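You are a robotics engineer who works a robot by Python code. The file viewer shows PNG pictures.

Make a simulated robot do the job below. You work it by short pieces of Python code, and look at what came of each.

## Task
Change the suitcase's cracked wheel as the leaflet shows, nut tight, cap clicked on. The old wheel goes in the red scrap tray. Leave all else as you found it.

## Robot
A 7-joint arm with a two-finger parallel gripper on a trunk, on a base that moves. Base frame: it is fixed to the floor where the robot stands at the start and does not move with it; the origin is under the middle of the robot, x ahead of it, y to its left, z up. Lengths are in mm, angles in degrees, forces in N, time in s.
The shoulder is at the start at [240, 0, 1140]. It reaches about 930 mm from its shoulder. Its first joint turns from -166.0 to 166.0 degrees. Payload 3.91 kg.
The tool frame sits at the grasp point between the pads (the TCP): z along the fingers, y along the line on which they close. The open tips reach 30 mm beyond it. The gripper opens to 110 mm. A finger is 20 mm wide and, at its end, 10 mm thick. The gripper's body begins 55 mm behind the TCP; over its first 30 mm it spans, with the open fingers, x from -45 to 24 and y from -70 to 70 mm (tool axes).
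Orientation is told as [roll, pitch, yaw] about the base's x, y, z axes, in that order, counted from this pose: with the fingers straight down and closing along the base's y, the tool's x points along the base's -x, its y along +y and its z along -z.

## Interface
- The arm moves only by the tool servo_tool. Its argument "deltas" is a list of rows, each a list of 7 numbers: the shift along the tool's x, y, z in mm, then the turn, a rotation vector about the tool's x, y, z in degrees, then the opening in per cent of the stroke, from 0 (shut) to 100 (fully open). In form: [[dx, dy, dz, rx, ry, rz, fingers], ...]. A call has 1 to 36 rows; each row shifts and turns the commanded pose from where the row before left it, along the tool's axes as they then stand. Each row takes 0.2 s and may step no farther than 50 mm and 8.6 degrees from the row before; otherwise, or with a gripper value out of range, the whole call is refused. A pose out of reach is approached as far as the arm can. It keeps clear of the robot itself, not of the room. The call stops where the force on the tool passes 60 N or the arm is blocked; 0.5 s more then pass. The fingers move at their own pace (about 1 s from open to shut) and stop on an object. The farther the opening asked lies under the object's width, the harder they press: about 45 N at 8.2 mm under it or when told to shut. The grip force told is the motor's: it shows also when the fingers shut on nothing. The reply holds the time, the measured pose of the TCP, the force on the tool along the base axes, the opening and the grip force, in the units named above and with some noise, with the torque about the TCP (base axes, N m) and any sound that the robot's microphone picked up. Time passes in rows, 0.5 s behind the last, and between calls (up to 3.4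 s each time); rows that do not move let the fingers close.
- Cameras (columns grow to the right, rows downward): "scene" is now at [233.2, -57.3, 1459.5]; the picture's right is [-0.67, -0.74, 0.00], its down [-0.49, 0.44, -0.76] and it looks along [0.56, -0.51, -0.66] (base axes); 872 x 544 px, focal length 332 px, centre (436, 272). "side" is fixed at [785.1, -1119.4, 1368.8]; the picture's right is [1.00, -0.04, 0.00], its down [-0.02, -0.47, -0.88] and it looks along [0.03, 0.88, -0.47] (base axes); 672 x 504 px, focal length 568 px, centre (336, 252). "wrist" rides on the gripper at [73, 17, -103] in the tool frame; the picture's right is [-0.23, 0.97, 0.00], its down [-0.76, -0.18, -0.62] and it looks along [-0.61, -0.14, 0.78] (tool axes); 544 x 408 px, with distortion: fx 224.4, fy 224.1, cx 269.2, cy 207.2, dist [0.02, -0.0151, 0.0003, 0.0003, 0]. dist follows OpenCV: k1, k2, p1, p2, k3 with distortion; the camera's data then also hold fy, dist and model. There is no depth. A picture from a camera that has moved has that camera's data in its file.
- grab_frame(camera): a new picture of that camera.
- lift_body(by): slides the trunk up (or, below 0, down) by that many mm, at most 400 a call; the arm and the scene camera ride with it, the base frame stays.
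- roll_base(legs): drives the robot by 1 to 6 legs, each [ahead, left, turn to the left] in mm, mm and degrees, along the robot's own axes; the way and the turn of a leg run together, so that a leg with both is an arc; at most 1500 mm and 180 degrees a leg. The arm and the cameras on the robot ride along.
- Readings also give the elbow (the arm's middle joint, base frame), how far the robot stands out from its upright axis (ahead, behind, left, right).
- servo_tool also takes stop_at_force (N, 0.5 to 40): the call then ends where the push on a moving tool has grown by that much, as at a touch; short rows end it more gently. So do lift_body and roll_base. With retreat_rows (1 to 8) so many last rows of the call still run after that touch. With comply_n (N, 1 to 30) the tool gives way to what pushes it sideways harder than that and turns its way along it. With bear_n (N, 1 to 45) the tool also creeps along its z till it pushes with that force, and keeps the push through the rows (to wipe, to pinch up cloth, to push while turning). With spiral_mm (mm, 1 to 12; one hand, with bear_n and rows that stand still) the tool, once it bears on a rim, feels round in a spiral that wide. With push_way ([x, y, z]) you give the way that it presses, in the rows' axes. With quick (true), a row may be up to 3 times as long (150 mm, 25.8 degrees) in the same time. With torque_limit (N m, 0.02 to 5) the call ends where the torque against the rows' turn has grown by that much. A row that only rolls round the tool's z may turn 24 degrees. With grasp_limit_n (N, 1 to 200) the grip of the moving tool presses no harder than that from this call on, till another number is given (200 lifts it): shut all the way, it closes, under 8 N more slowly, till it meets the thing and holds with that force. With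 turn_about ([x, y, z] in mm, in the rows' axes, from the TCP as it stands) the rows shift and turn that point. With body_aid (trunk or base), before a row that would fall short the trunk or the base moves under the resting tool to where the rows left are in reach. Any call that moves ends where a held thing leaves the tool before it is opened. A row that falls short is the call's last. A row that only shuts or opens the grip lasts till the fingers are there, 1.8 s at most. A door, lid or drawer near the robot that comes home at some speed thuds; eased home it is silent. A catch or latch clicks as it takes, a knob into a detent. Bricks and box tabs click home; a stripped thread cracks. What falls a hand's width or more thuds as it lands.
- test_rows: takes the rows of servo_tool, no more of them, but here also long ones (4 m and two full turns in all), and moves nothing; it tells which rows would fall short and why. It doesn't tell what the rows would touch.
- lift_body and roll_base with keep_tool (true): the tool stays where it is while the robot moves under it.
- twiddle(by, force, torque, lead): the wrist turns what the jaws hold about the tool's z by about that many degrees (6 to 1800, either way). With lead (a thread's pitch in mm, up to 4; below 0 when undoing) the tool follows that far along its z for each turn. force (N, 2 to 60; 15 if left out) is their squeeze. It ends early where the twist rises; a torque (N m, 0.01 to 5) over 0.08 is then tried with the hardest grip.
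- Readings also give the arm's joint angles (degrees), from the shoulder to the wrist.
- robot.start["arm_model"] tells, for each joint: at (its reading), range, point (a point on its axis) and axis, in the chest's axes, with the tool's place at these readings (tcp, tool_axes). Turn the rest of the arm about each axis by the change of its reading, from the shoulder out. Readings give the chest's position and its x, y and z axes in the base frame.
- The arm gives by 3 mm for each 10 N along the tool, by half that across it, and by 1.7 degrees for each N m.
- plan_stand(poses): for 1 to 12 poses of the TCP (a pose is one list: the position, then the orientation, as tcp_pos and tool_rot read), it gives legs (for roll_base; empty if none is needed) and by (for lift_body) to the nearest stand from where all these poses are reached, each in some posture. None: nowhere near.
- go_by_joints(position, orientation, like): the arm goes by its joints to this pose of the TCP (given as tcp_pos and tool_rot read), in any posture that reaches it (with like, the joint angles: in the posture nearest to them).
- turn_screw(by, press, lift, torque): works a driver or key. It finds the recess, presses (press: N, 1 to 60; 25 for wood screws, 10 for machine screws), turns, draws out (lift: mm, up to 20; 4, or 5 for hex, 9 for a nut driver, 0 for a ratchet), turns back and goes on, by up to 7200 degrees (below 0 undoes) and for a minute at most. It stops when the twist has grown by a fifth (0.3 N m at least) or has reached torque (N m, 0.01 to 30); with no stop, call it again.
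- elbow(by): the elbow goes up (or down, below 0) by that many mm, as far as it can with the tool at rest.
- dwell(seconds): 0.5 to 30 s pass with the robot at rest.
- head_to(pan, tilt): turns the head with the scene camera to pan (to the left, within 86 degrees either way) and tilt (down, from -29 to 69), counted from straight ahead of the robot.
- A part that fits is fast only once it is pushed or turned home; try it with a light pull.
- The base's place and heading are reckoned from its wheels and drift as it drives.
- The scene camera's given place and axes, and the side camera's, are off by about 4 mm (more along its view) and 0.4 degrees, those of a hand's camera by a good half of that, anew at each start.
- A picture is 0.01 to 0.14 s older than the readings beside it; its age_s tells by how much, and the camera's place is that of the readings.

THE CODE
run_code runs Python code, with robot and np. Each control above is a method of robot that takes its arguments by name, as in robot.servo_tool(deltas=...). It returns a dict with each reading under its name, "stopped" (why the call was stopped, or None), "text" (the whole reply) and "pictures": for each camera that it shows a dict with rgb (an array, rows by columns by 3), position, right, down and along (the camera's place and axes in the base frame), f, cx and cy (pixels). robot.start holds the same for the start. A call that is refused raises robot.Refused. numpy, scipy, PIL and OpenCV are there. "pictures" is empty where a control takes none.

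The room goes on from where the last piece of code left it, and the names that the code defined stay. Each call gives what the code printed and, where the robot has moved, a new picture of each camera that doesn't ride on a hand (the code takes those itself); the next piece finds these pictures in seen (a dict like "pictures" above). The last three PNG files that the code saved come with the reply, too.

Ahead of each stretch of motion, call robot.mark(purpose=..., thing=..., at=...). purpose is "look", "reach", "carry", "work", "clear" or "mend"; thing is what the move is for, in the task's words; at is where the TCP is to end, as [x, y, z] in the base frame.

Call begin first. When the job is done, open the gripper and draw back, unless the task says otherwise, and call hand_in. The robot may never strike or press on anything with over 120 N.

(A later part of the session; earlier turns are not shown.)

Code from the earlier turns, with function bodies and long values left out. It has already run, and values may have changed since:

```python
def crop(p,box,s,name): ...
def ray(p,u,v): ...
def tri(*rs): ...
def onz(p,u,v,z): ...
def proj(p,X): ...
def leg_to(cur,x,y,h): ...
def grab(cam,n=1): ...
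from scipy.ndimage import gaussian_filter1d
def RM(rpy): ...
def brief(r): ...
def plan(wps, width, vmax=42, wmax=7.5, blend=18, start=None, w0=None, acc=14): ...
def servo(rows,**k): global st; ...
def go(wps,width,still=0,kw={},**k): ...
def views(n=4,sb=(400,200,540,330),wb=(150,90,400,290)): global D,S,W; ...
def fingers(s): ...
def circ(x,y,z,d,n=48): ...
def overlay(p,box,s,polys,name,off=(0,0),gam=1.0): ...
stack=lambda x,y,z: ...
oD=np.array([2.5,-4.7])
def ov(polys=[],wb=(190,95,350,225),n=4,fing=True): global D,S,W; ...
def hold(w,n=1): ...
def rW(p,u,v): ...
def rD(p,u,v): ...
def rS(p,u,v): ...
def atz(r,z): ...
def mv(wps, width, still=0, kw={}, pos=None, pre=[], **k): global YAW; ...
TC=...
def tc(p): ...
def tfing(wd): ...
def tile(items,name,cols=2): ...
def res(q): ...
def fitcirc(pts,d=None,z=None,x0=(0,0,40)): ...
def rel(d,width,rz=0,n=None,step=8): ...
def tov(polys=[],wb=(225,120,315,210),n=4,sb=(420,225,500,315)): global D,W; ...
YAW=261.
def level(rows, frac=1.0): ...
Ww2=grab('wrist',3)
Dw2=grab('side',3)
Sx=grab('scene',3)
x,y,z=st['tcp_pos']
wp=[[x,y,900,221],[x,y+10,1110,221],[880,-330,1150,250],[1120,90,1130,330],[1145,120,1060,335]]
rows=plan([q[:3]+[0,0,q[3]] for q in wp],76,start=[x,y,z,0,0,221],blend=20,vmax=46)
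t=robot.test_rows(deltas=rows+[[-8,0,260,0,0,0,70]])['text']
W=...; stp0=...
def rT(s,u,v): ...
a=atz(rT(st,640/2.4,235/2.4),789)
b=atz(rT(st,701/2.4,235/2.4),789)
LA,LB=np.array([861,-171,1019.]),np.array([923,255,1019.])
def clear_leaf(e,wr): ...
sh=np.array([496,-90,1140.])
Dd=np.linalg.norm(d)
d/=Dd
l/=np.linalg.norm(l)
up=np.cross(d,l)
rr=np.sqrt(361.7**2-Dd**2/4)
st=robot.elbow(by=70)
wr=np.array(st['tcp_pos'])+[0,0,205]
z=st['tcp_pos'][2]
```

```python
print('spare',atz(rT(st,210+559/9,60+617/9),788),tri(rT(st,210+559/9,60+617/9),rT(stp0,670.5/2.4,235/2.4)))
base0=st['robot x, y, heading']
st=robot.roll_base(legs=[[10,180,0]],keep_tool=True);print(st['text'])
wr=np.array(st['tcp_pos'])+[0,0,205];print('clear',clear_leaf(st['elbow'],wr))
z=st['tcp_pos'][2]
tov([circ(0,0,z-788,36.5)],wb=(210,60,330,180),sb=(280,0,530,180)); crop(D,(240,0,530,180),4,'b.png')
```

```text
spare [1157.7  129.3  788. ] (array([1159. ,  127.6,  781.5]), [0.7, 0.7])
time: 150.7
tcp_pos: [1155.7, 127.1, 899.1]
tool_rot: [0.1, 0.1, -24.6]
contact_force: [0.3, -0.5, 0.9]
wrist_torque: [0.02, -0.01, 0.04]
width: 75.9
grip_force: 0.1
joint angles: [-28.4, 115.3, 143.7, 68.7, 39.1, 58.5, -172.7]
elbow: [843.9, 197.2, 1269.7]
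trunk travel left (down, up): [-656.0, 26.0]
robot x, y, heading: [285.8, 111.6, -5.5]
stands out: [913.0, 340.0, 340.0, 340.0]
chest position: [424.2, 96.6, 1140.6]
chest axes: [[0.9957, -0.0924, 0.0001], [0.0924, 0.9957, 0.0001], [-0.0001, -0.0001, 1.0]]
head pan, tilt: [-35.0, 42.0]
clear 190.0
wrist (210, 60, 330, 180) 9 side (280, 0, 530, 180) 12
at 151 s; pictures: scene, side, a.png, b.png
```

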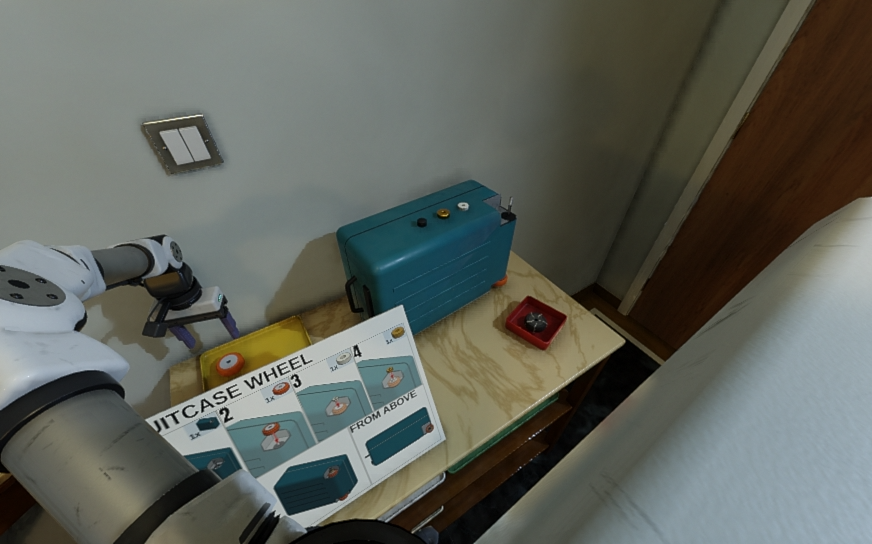

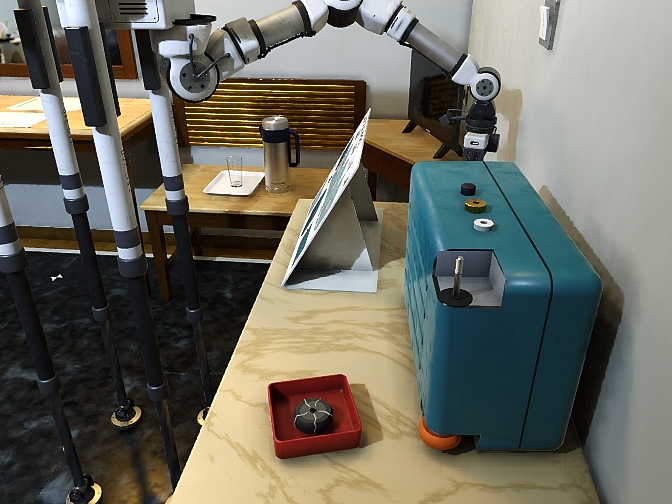

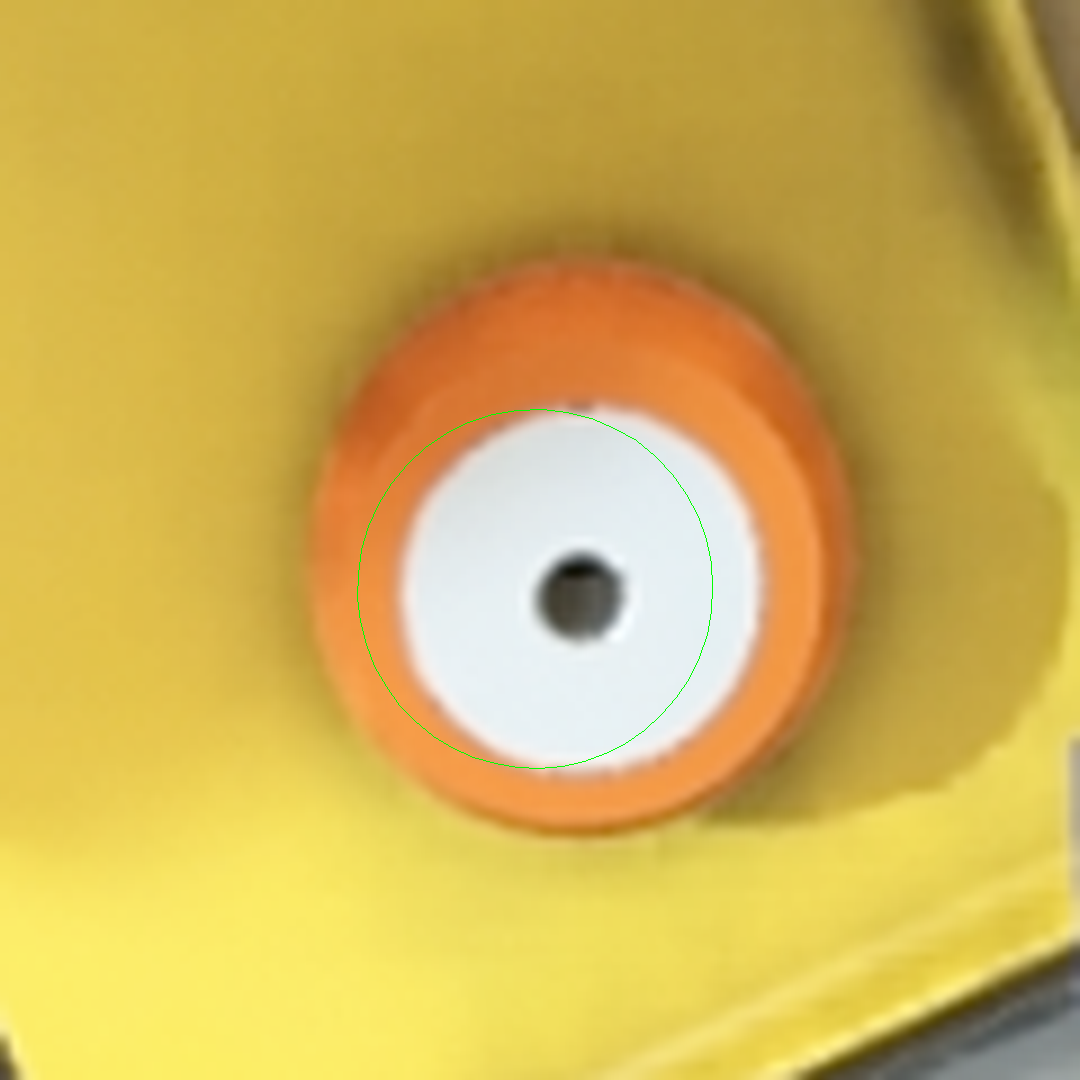

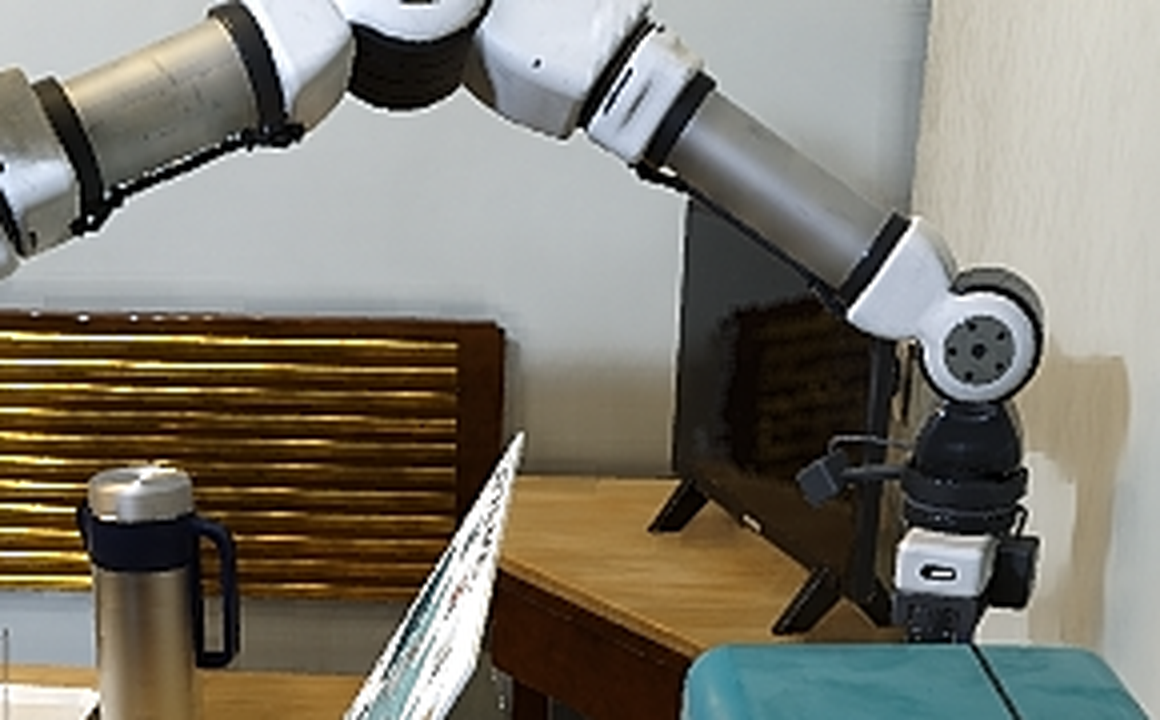

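```python
c=atz(rT(st,210+580/9,60+596/9),787);print('spare',c)
print('rim',[(atz(rT(st,210+u/9,60+v/9),775)-c)[:2] for u,v in [(1005,0),(1075,200),(740,1075),(1075,915)]])
mv([[c[0],c[1],824,322]],72)
wr=np.array(st['tcp_pos'])+[0,0,205];print('clear',clear_leaf(st['elbow'],wr))
z=st['tcp_pos'][2]
tov([circ(0,0,z-787,36.5)],wb=(180,80,360,240),sb=(280,0,530,180)); crop(D,(240,0,530,180),4,'b.png')
from scipy import ndimage as ndi
def hub(p,seed):
    g=p['rgb'][:,:,2].astype(float); u0,v0=seed;pts=[]
    for a in np.linspace(0,2*np.pi,60,endpoint=False):
        t=np.arange(11,42,.1);val=ndi.map_coordinates(g,[v0-.5+t*np.sin(a),u0-.5+t*np.cos(a)],order=1)
        k=np.argmin(gaussian_filter1d(val,6,order=1));pts.append((u0+t[k]*np.cos(a),v0+t[k]*np.sin(a)))
    return pts
pts=hub(W,proj(TC,[0,0,z-787])[0]);print(fitcirc(pts,z=z-787,x0=(0,0,36)),fitcirc(pts,d=36.5))
Wp2,stp2,ptsp2=W,st,pts
```

```text
spare [1158.5  130.9  787. ]
rim [array([-16.1,  61.3]), array([ 2.4, 58.6]), array([ 64.5, -22.5]), array([70.7, 22.1])]
time: 152.1 | tcp_pos: [1157.9, 130.1, 825.0] | tool_rot: [-0.1, 0.3, -37.5] | contact_force: [0.4, 0.0, -0.8] | wrist_torque: [0.05, 0.02, -0.02] | width: 72.0 | grip_force: 0.1 | joint angles: [-31.9, 103.3, 134.7, 64.8, 54.0, 58.8, -164.5] | elbow: [853.1, 226.6, 1201.1] | joints allow a turn about the tool's z of: [340.0, -10.0] | chest position: [425.0, 96.7, 1140.1] | stopped: None
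clear 129.0
wrist (180, 80, 360, 240) 6 side (280, 0, 530, 180) 12
(array([-0.7 ,  1.3 , 37.13]), np.float64(0.14)) (array([ 0.49,  1.55, 35.69]), np.float64(0.13))
at 152 s; pictures: scene, side, a.png, b.png
```

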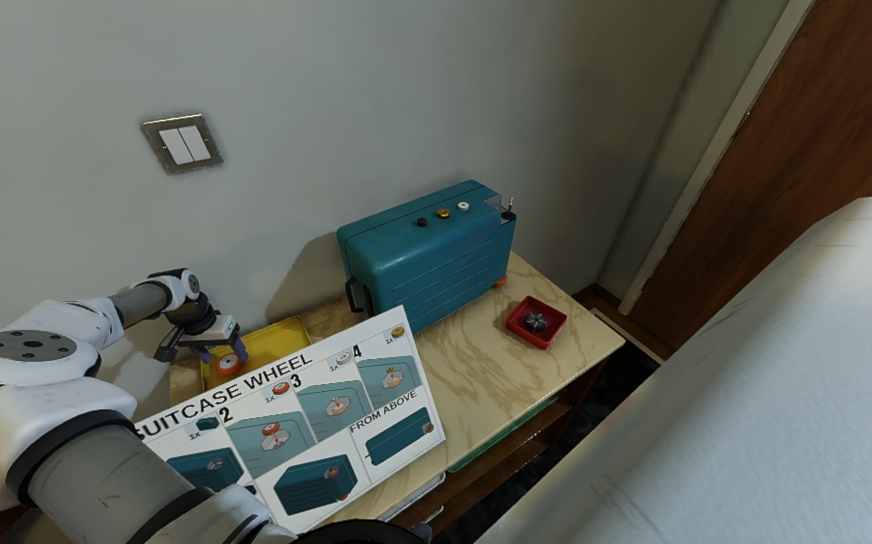

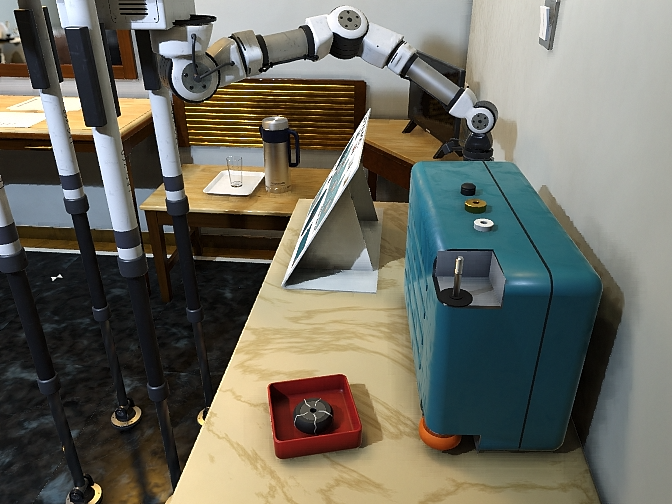

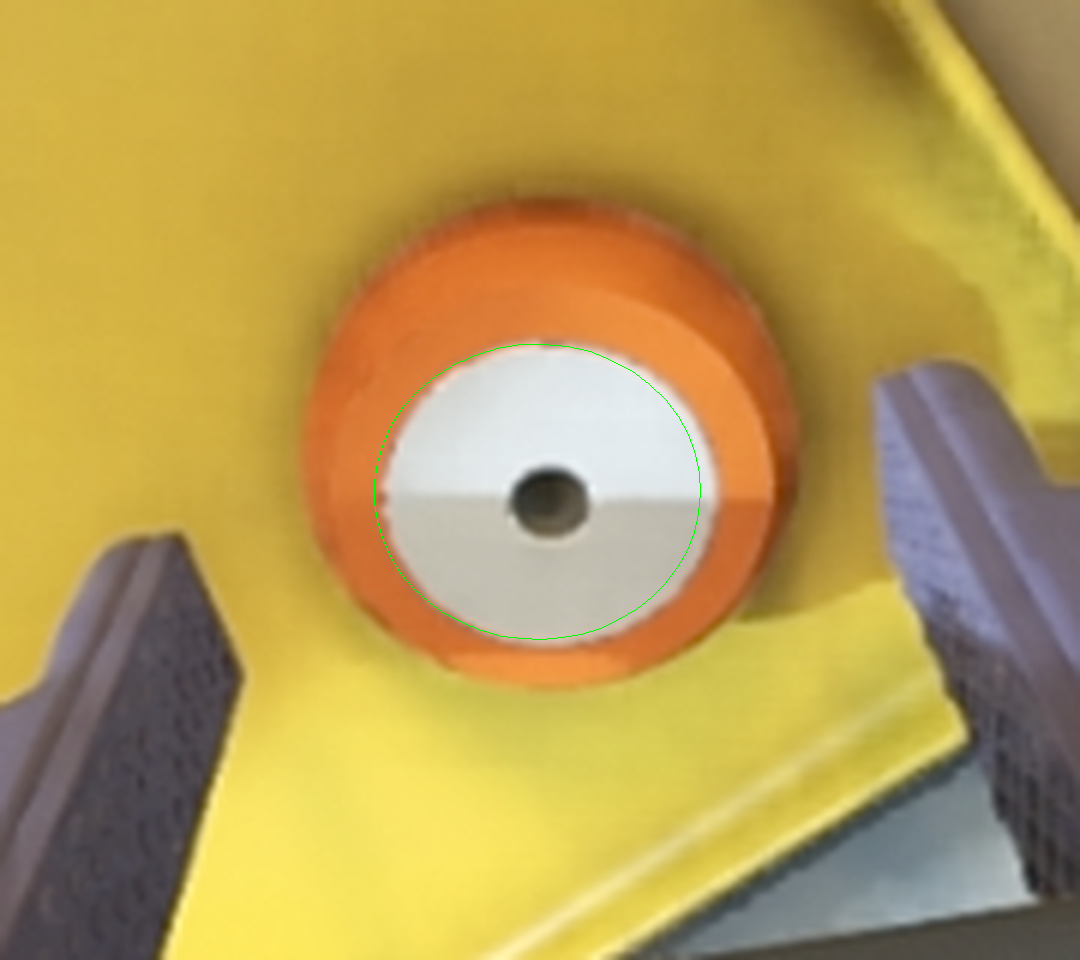

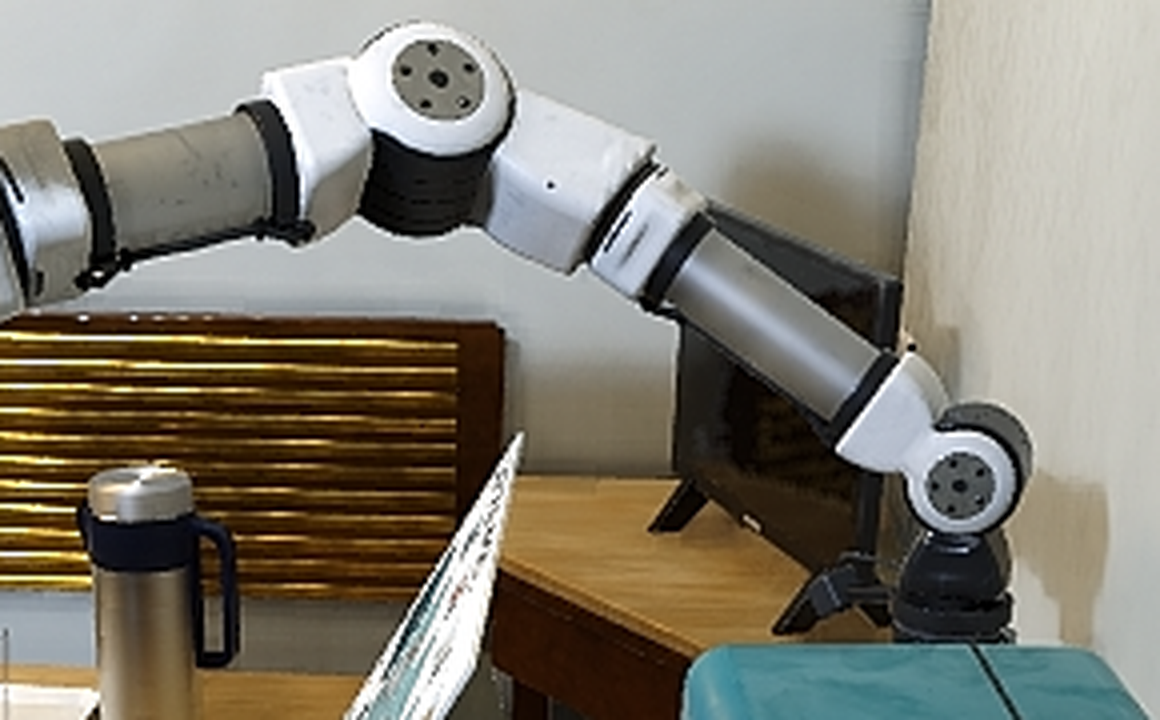

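```python
servo(level(rel([.1,1.45,26],66,n=4)))
if np.linalg.norm(st['contact_force'])<3: servo(hold(0,4),grasp_limit_n=35)
tov([circ(0,0,10.5,36.5)],wb=(180,80,360,240)); Wp3,stp3=W,st
overlay(tc(Ww2),(180,80,360,240),6,[circ(0,0,10.5,36.5)],'b.png',gam=.7)
pts=hub(W,proj(TC,[0,0,10.5])[0]);print(fitcirc(pts,z=10.5,x0=(0,0,36)),fitcirc(pts,d=36.7))
```

```text
time: 153.3 | tcp_pos: [1159.7, 133.7, 798.2] | tool_rot: [0.0, 0.2, -37.7] | contact_force: [-0.2, 0.5, 0.1] | wrist_torque: [-0.05, 0.03, 0.03] | width: 66.1 | grip_force: 0.0 | joint angles: [-31.0, 100.5, 135.8, 62.7, 54.9, 57.3, -164.3] | elbow: [855.3, 221.6, 1178.0] | joints allow a turn about the tool's z of: [340.0, -10.0] | chest position: [425.0, 96.8, 1140.1] | stopped: None
time: 155.3 | tcp_pos: [1158.4, 130.7, 799.9] | tool_rot: [0.1, -0.1, -37.6] | contact_force: [0.2, -0.1, 0.1] | mean force: [-0.13, -0.06, 0.0] | wrist_torque: [0.01, 0.06, 0.02] | width: 56.3 | grip_force: 30.7 | joint angles: [-31.3, 100.6, 135.8, 63.2, 55.0, 56.8, -164.4] | elbow: [855.5, 224.1, 1184.1] | joints allow a turn about the tool's z of: [340.0, -10.0] | chest position: [424.9, 96.9, 1140.1] | stopped: None
wrist (180, 80, 360, 240) 6 side (420, 225, 500, 315) 12
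(array([ 0.25,  0.2 , 36.51]), np.float64(0.11)) (array([-0.1 ,  0.12, 11.05]), np.float64(0.11))
at 155 s; pictures: scene, side, a.png, b.png
```

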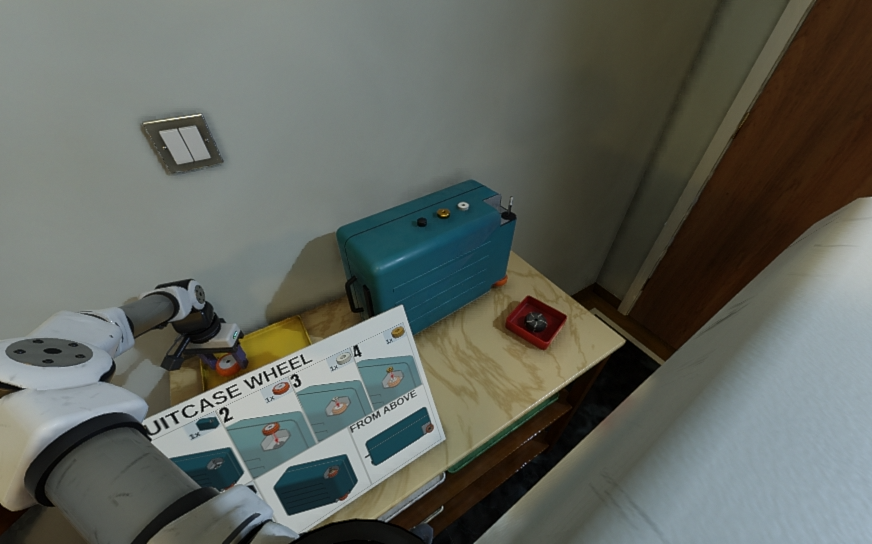

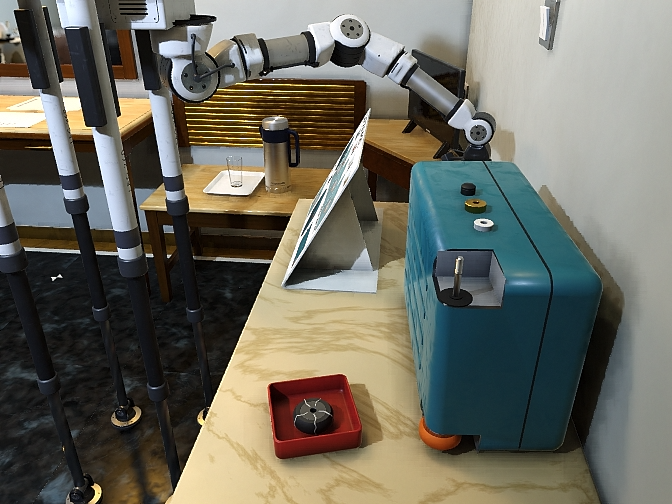

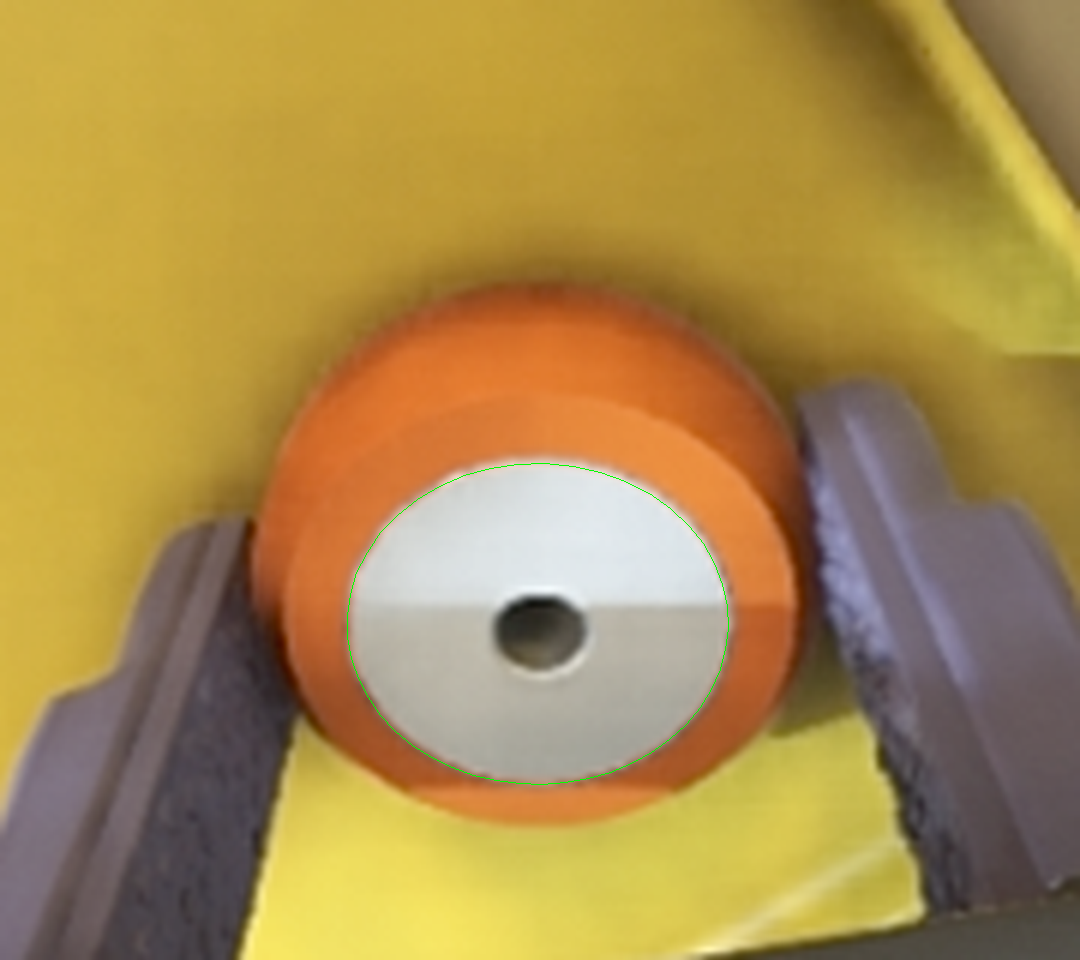

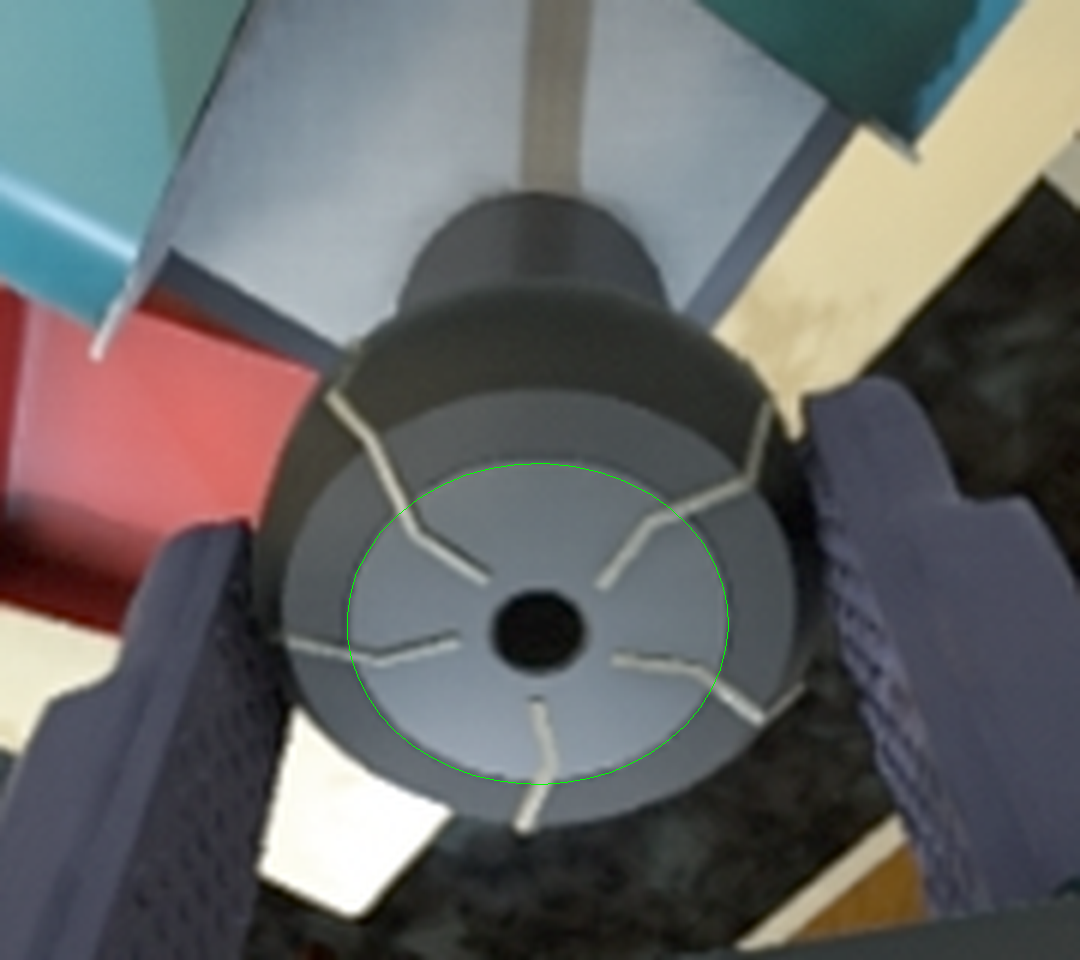

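```python
robot.mark(purpose='carry',thing='new wheel',at=[944,-566,1039])
x,y,z=st['tcp_pos']
wp=[[x,y,870,322],[x-25,y-20,1110,305],[1070,-100,1150,270],[976,-385,1135,221]]
t=robot.test_rows(deltas=plan([q[:3]+[0,0,q[3]] for q in wp],0,start=[x,y,z,0,0,YAW],blend=18))['text'];print(t)
if t.startswith('every'):
    mv(wp,0,blend=18,acc=10)
    st=robot.roll_base(legs=[leg_to(st['robot x, y, heading'],base0[0],base0[1],st['robot x, y, heading'][2])]);print(st['text'])
    ov([circ(944,-566,1055,7),circ(944,-566,1002,40)],wb=(180,40,360,240))
```

```text
every row is in reach
time: 160.5 | tcp_pos: [979.6, -385.4, 1131.2] | tool_rot: [0.0, 0.2, -138.8] | contact_force: [-0.4, -0.1, 0.1] | wrist_torque: [0.01, 0.0, 0.03] | width: 56.3 | grip_force: 30.5 | joint angles: [15.0, 110.4, 94.8, 49.6, 71.5, 99.6, -111.7] | elbow: [831.1, -61.9, 1265.8] | joints allow a turn about the tool's z of: [280.0, -60.0] | chest position: [424.1, 97.1, 1141.8] | stopped: None
time: 162.9
tcp_pos: [947.1, -565.8, 1130.6]
tool_rot: [0.1, 0.2, -138.8]
contact_force: [-0.5, -0.1, -0.9]
wrist_torque: [-0.01, 0.01, -0.01]
width: 56.3
grip_force: 30.3
joint angles: [14.9, 110.4, 94.7, 49.6, 71.5, 99.6, -111.8]
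elbow: [797.5, -245.7, 1263.3]
trunk travel left (down, up): [-657.0, 26.0]
robot x, y, heading: [255.3, -74.5, -5.5]
stands out: [825.0, 340.0, 340.0, 484.0]
chest position: [392.1, -84.5, 1142.3]
chest axes: [[0.9957, -0.0931, 0.0001], [0.0931, 0.9957, 0.0001], [-0.0001, -0.0001, 1.0]]
head pan, tilt: [-35.0, 42.0]
side box 414 182 x10
scene box 418 173 x12
at 163 s; pictures: scene, side, a.png, b.png, c.png
```

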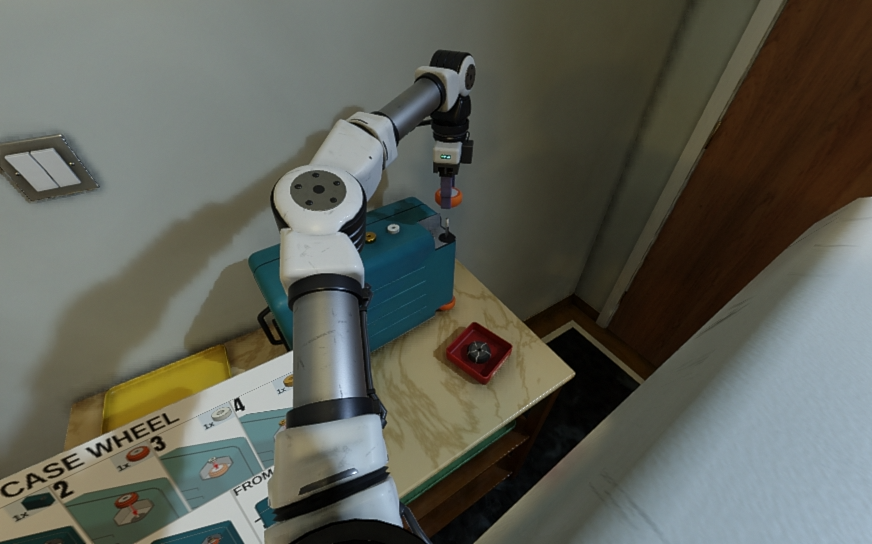

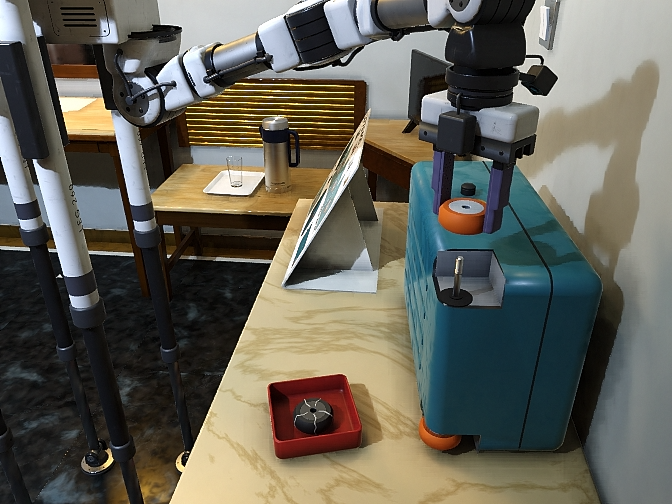

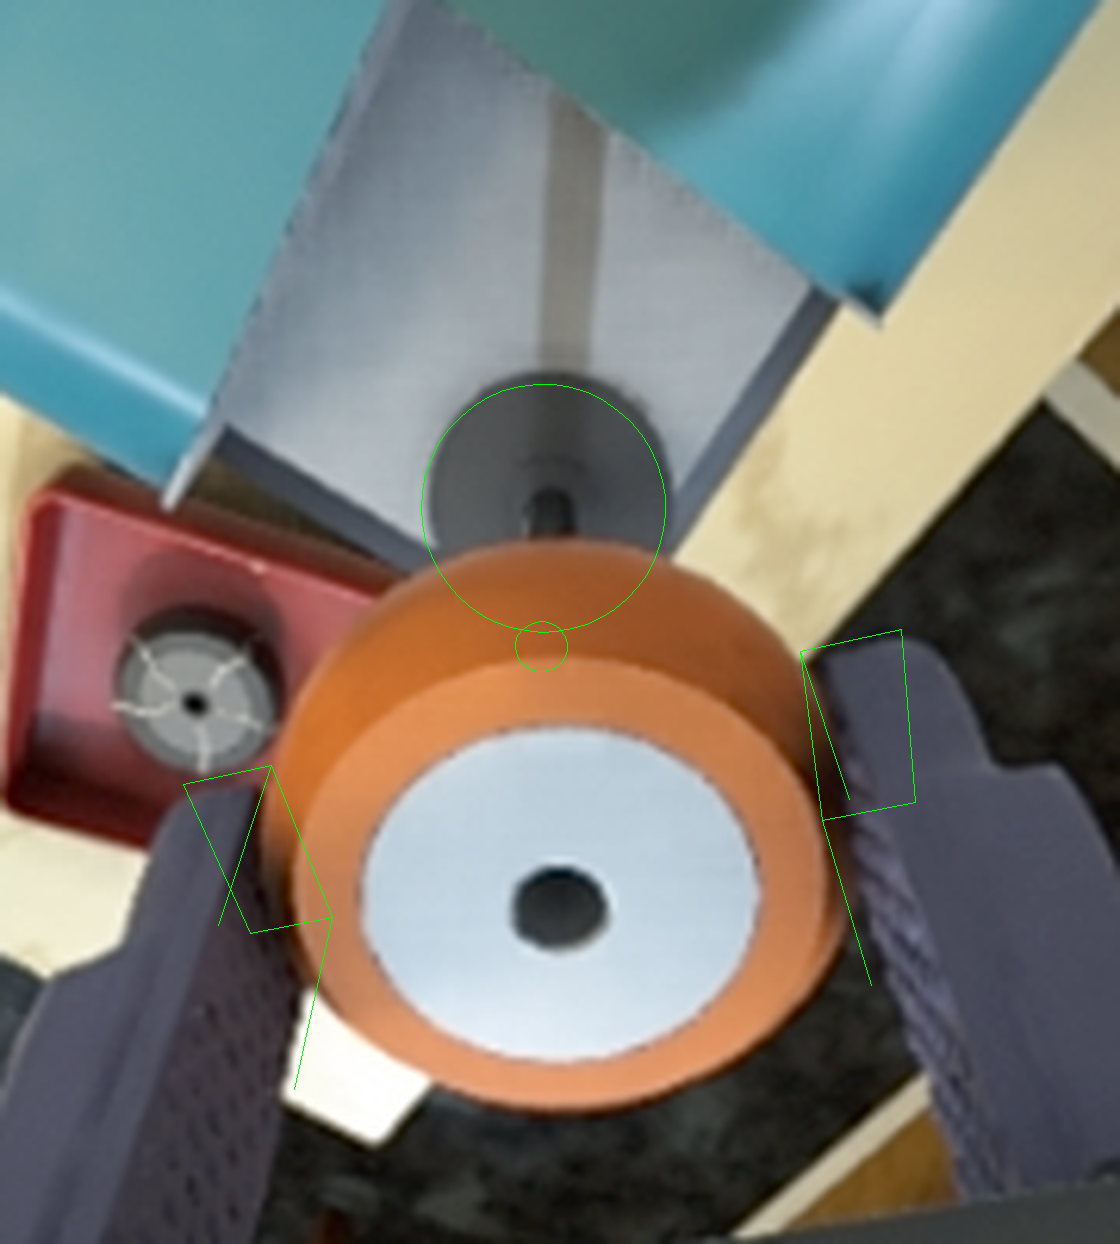

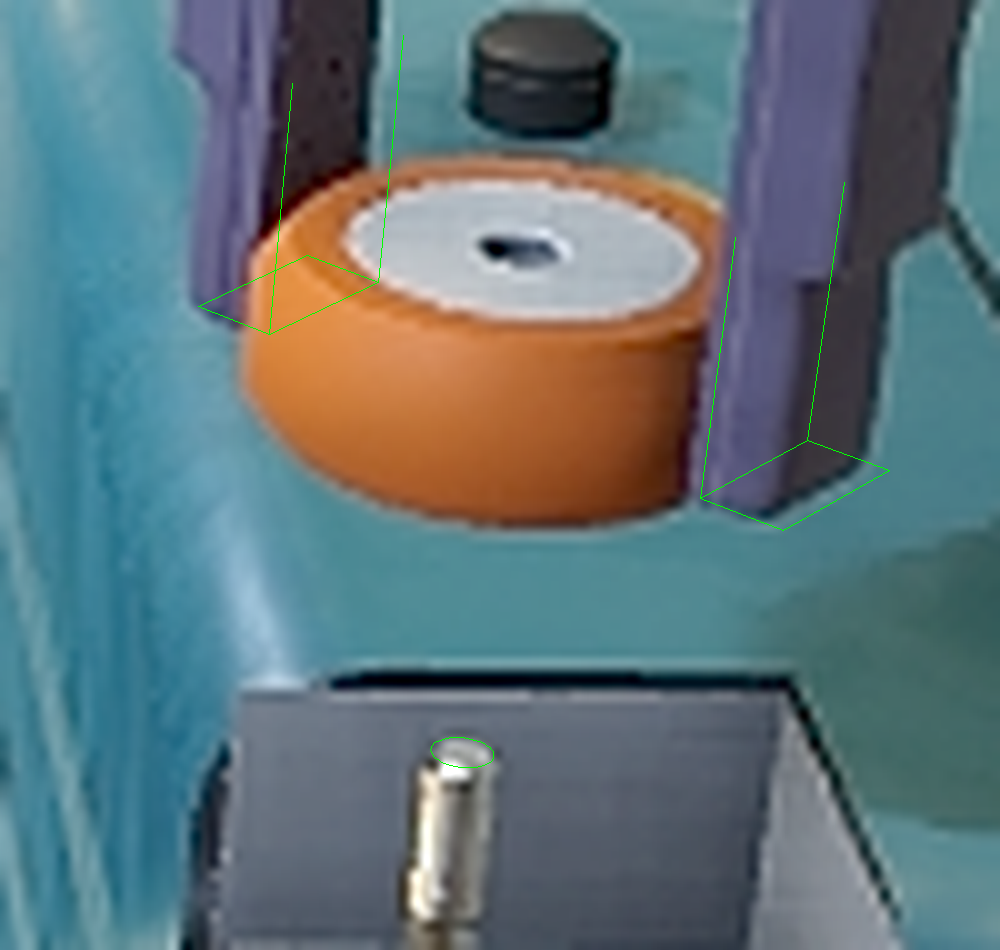

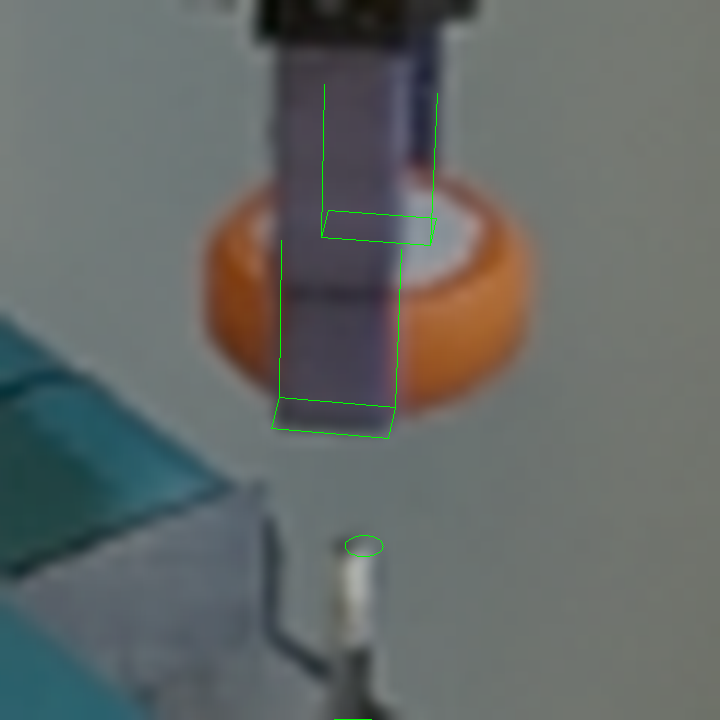

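```python
mv([[945.7,-565.3,1094]],0,acc=8)
def disc(p,z):
    g=p['rgb'].astype(float).mean(2);pts=[]
    for a in np.radians(np.r_[-50:-5:4,30:76:4]):
        t=np.arange(15,25,.05);uv=proj(TC,np.stack([t*np.cos(a),t*np.sin(a),z+0*t],1))
        val=ndi.map_coordinates(g,[uv[:,1]-.5,uv[:,0]-.5],order=1);pts.append(uv[np.argmax(gaussian_filter1d(val,12,order=1))])
    return fitcirc(pts,z=z,x0=(0,0,40))
z=st['tcp_pos'][2]
tov([circ(0,0,z-1002,40)],wb=(180,80,360,200));Ww3,Dw3,stw3=W,D,st
print('now',disc(W,z-1002),'ref',disc(Ww2,1093.3-1002))
tile([(tc(Ww2),(180,80,360,170),6,[circ(0,0,91.3,40)]),(tc(W),(180,80,360,170),6,[circ(0,0,91.3,40)])],'a.png',1)
g=[circ(944,-566,1083,36.5),circ(944,-566,1083,9),np.array([[944,-566,1002],[944,-566,1100]])]
tile([({**Dw2,'cx':336+oD[0],'cy':252+oD[1]},(425,220,505,275),10,g),({**D,'cx':336+oD[0],'cy':252+oD[1]},(425,220,505,275),10,g)],'b.png',1)
```

```text
time: 164.2 | tcp_pos: [945.2, -565.1, 1094.4] | tool_rot: [0.1, 0.2, -138.8] | contact_force: [-0.2, 1.3, -1.0] | wrist_torque: [0.0, -0.01, -0.02] | width: 56.3 | grip_force: 30.7 | joint angles: [12.8, 108.1, 95.4, 54.7, 72.3, 96.1, -114.2] | elbow: [808.1, -233.8, 1250.4] | joints allow a turn about the tool's z of: [280.0, -60.0] | chest position: [392.2, -84.8, 1142.2] | stopped: None
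wrist (180, 80, 360, 200) 6 side (420, 225, 500, 315) 12
now (array([ 1.81,  0.99, 38.42]), np.float64(0.32)) ref (array([-0.21, -0.54, 38.22]), np.float64(0.1))
at 164 s; pictures: scene, side, a.png, t.png, b.png
```

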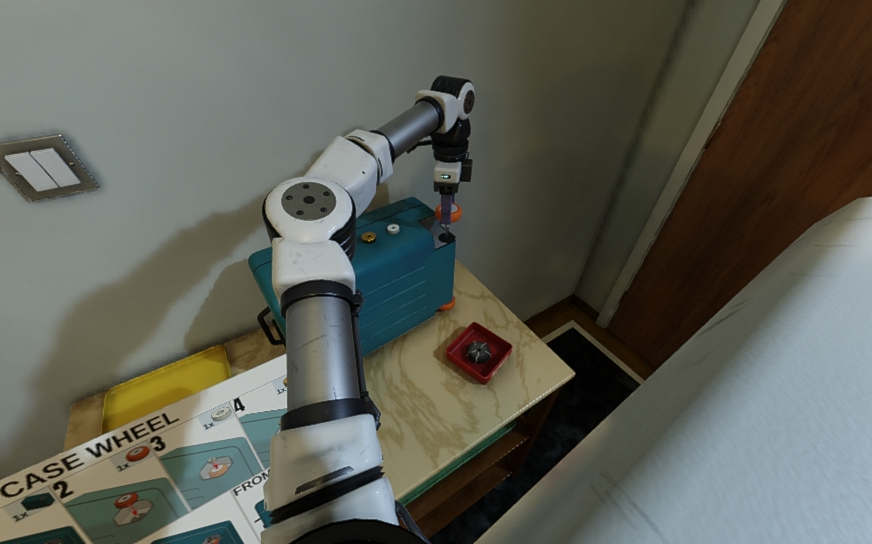

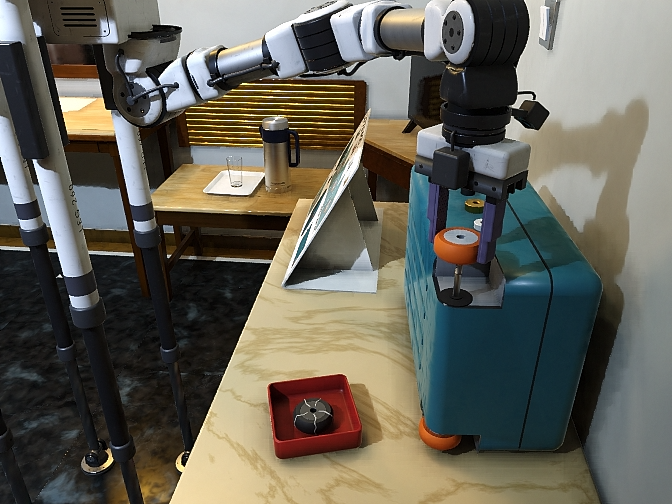

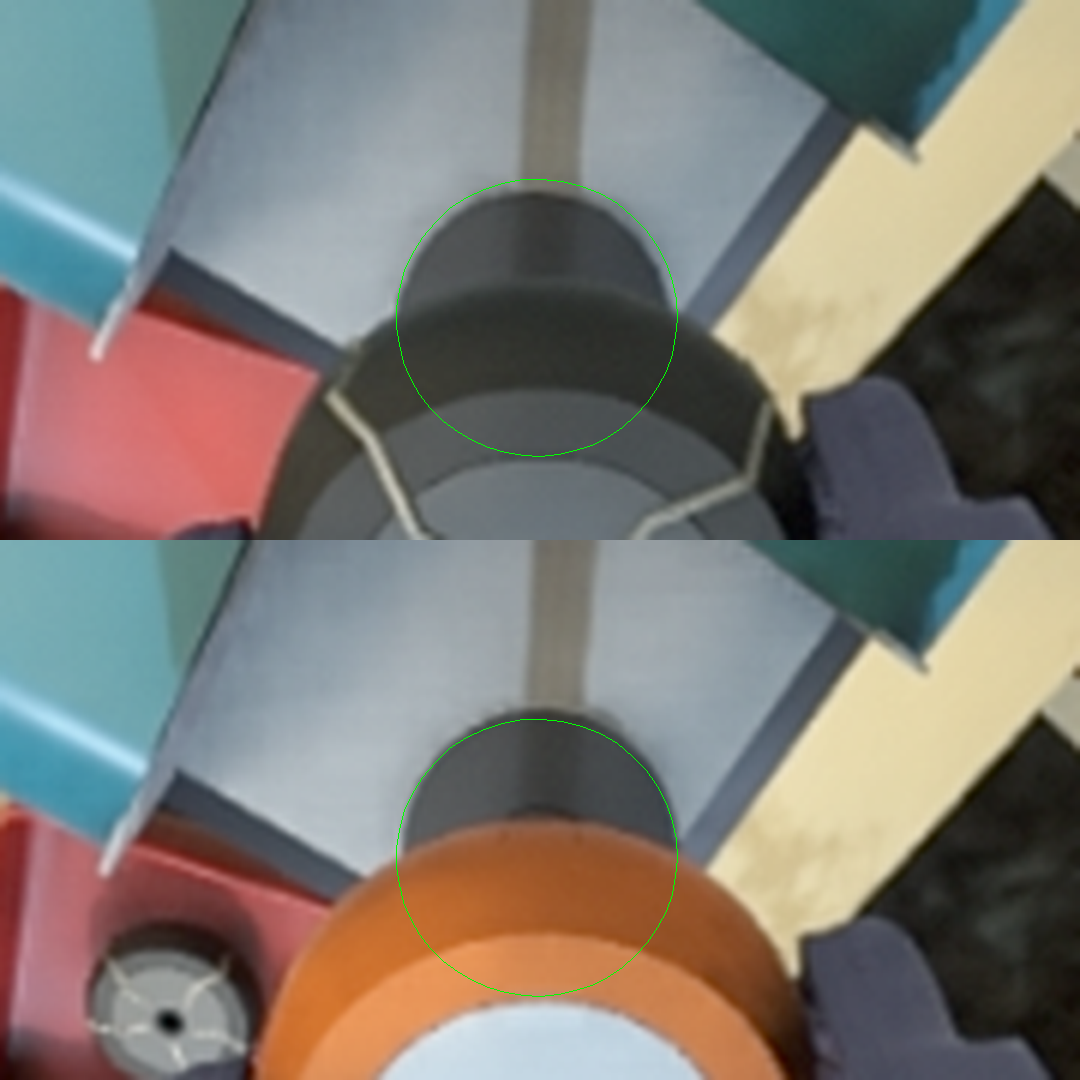

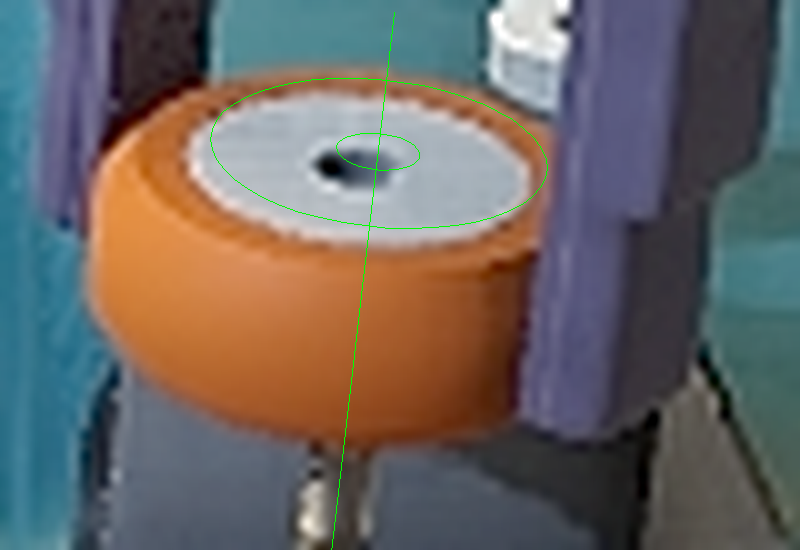

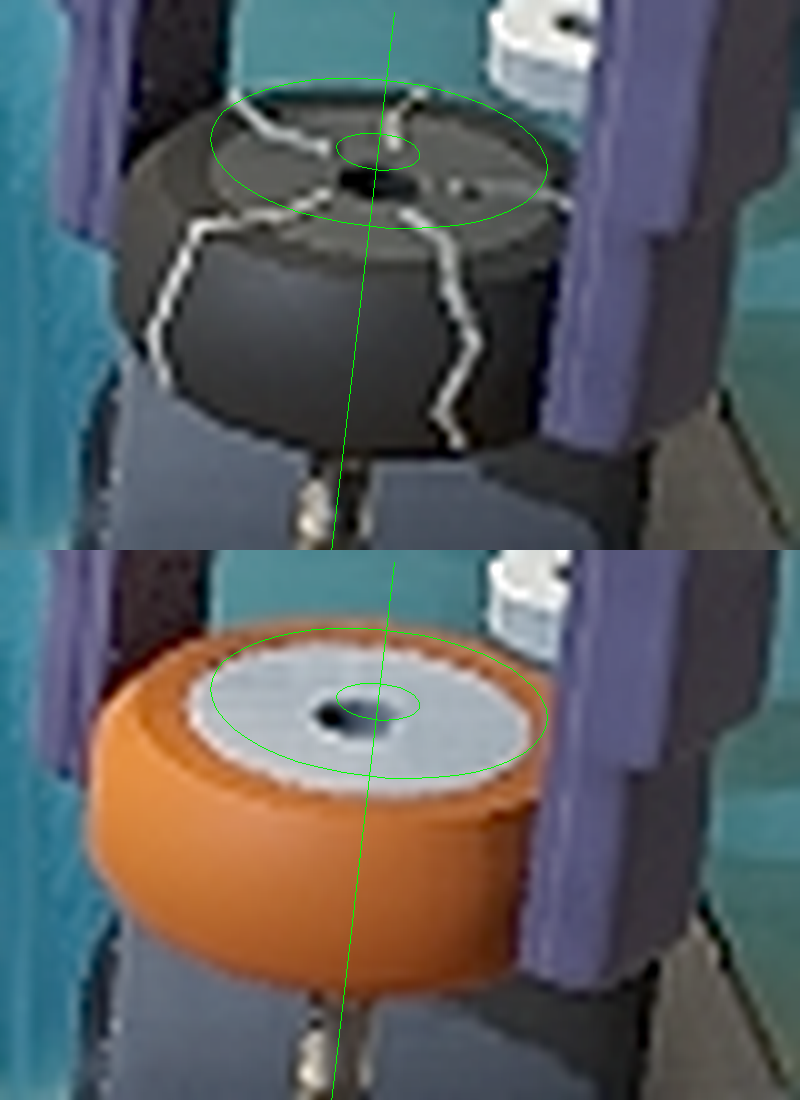

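```python
servo([[1.9,1.25,1.0,0,0,0,0]]+[[0,0,1.5,0,0,0,0]]*8,stop_at_force=4)
z=st['tcp_pos'][2]
tov([circ(0,0,z-1002,38.3),circ(0,0,10.5,36.5)],wb=(180,80,360,240))
print(disc(W,z-1002))
```

```text
time: 166.4 | tcp_pos: [946.9, -564.5, 1082.2] | tool_rot: [0.1, 0.2, -138.8] | contact_force: [0.6, 0.2, -1.6] | wrist_torque: [0.04, 0.02, -0.03] | width: 56.3 | grip_force: 30.4 | joint angles: [12.5, 107.2, 95.9, 55.2, 72.7, 95.0, -114.1] | elbow: [810.1, -234.1, 1245.3] | joints allow a turn about the tool's z of: [280.0, -60.0] | chest position: [392.2, -84.8, 1142.2] | stopped: None
wrist (180, 80, 360, 240) 6 side (420, 225, 500, 315) 12
(array([-0.92, -0.51, 38.7 ]), np.float64(0.15))
at 166 s; pictures: scene, side, a.png, b.png
```

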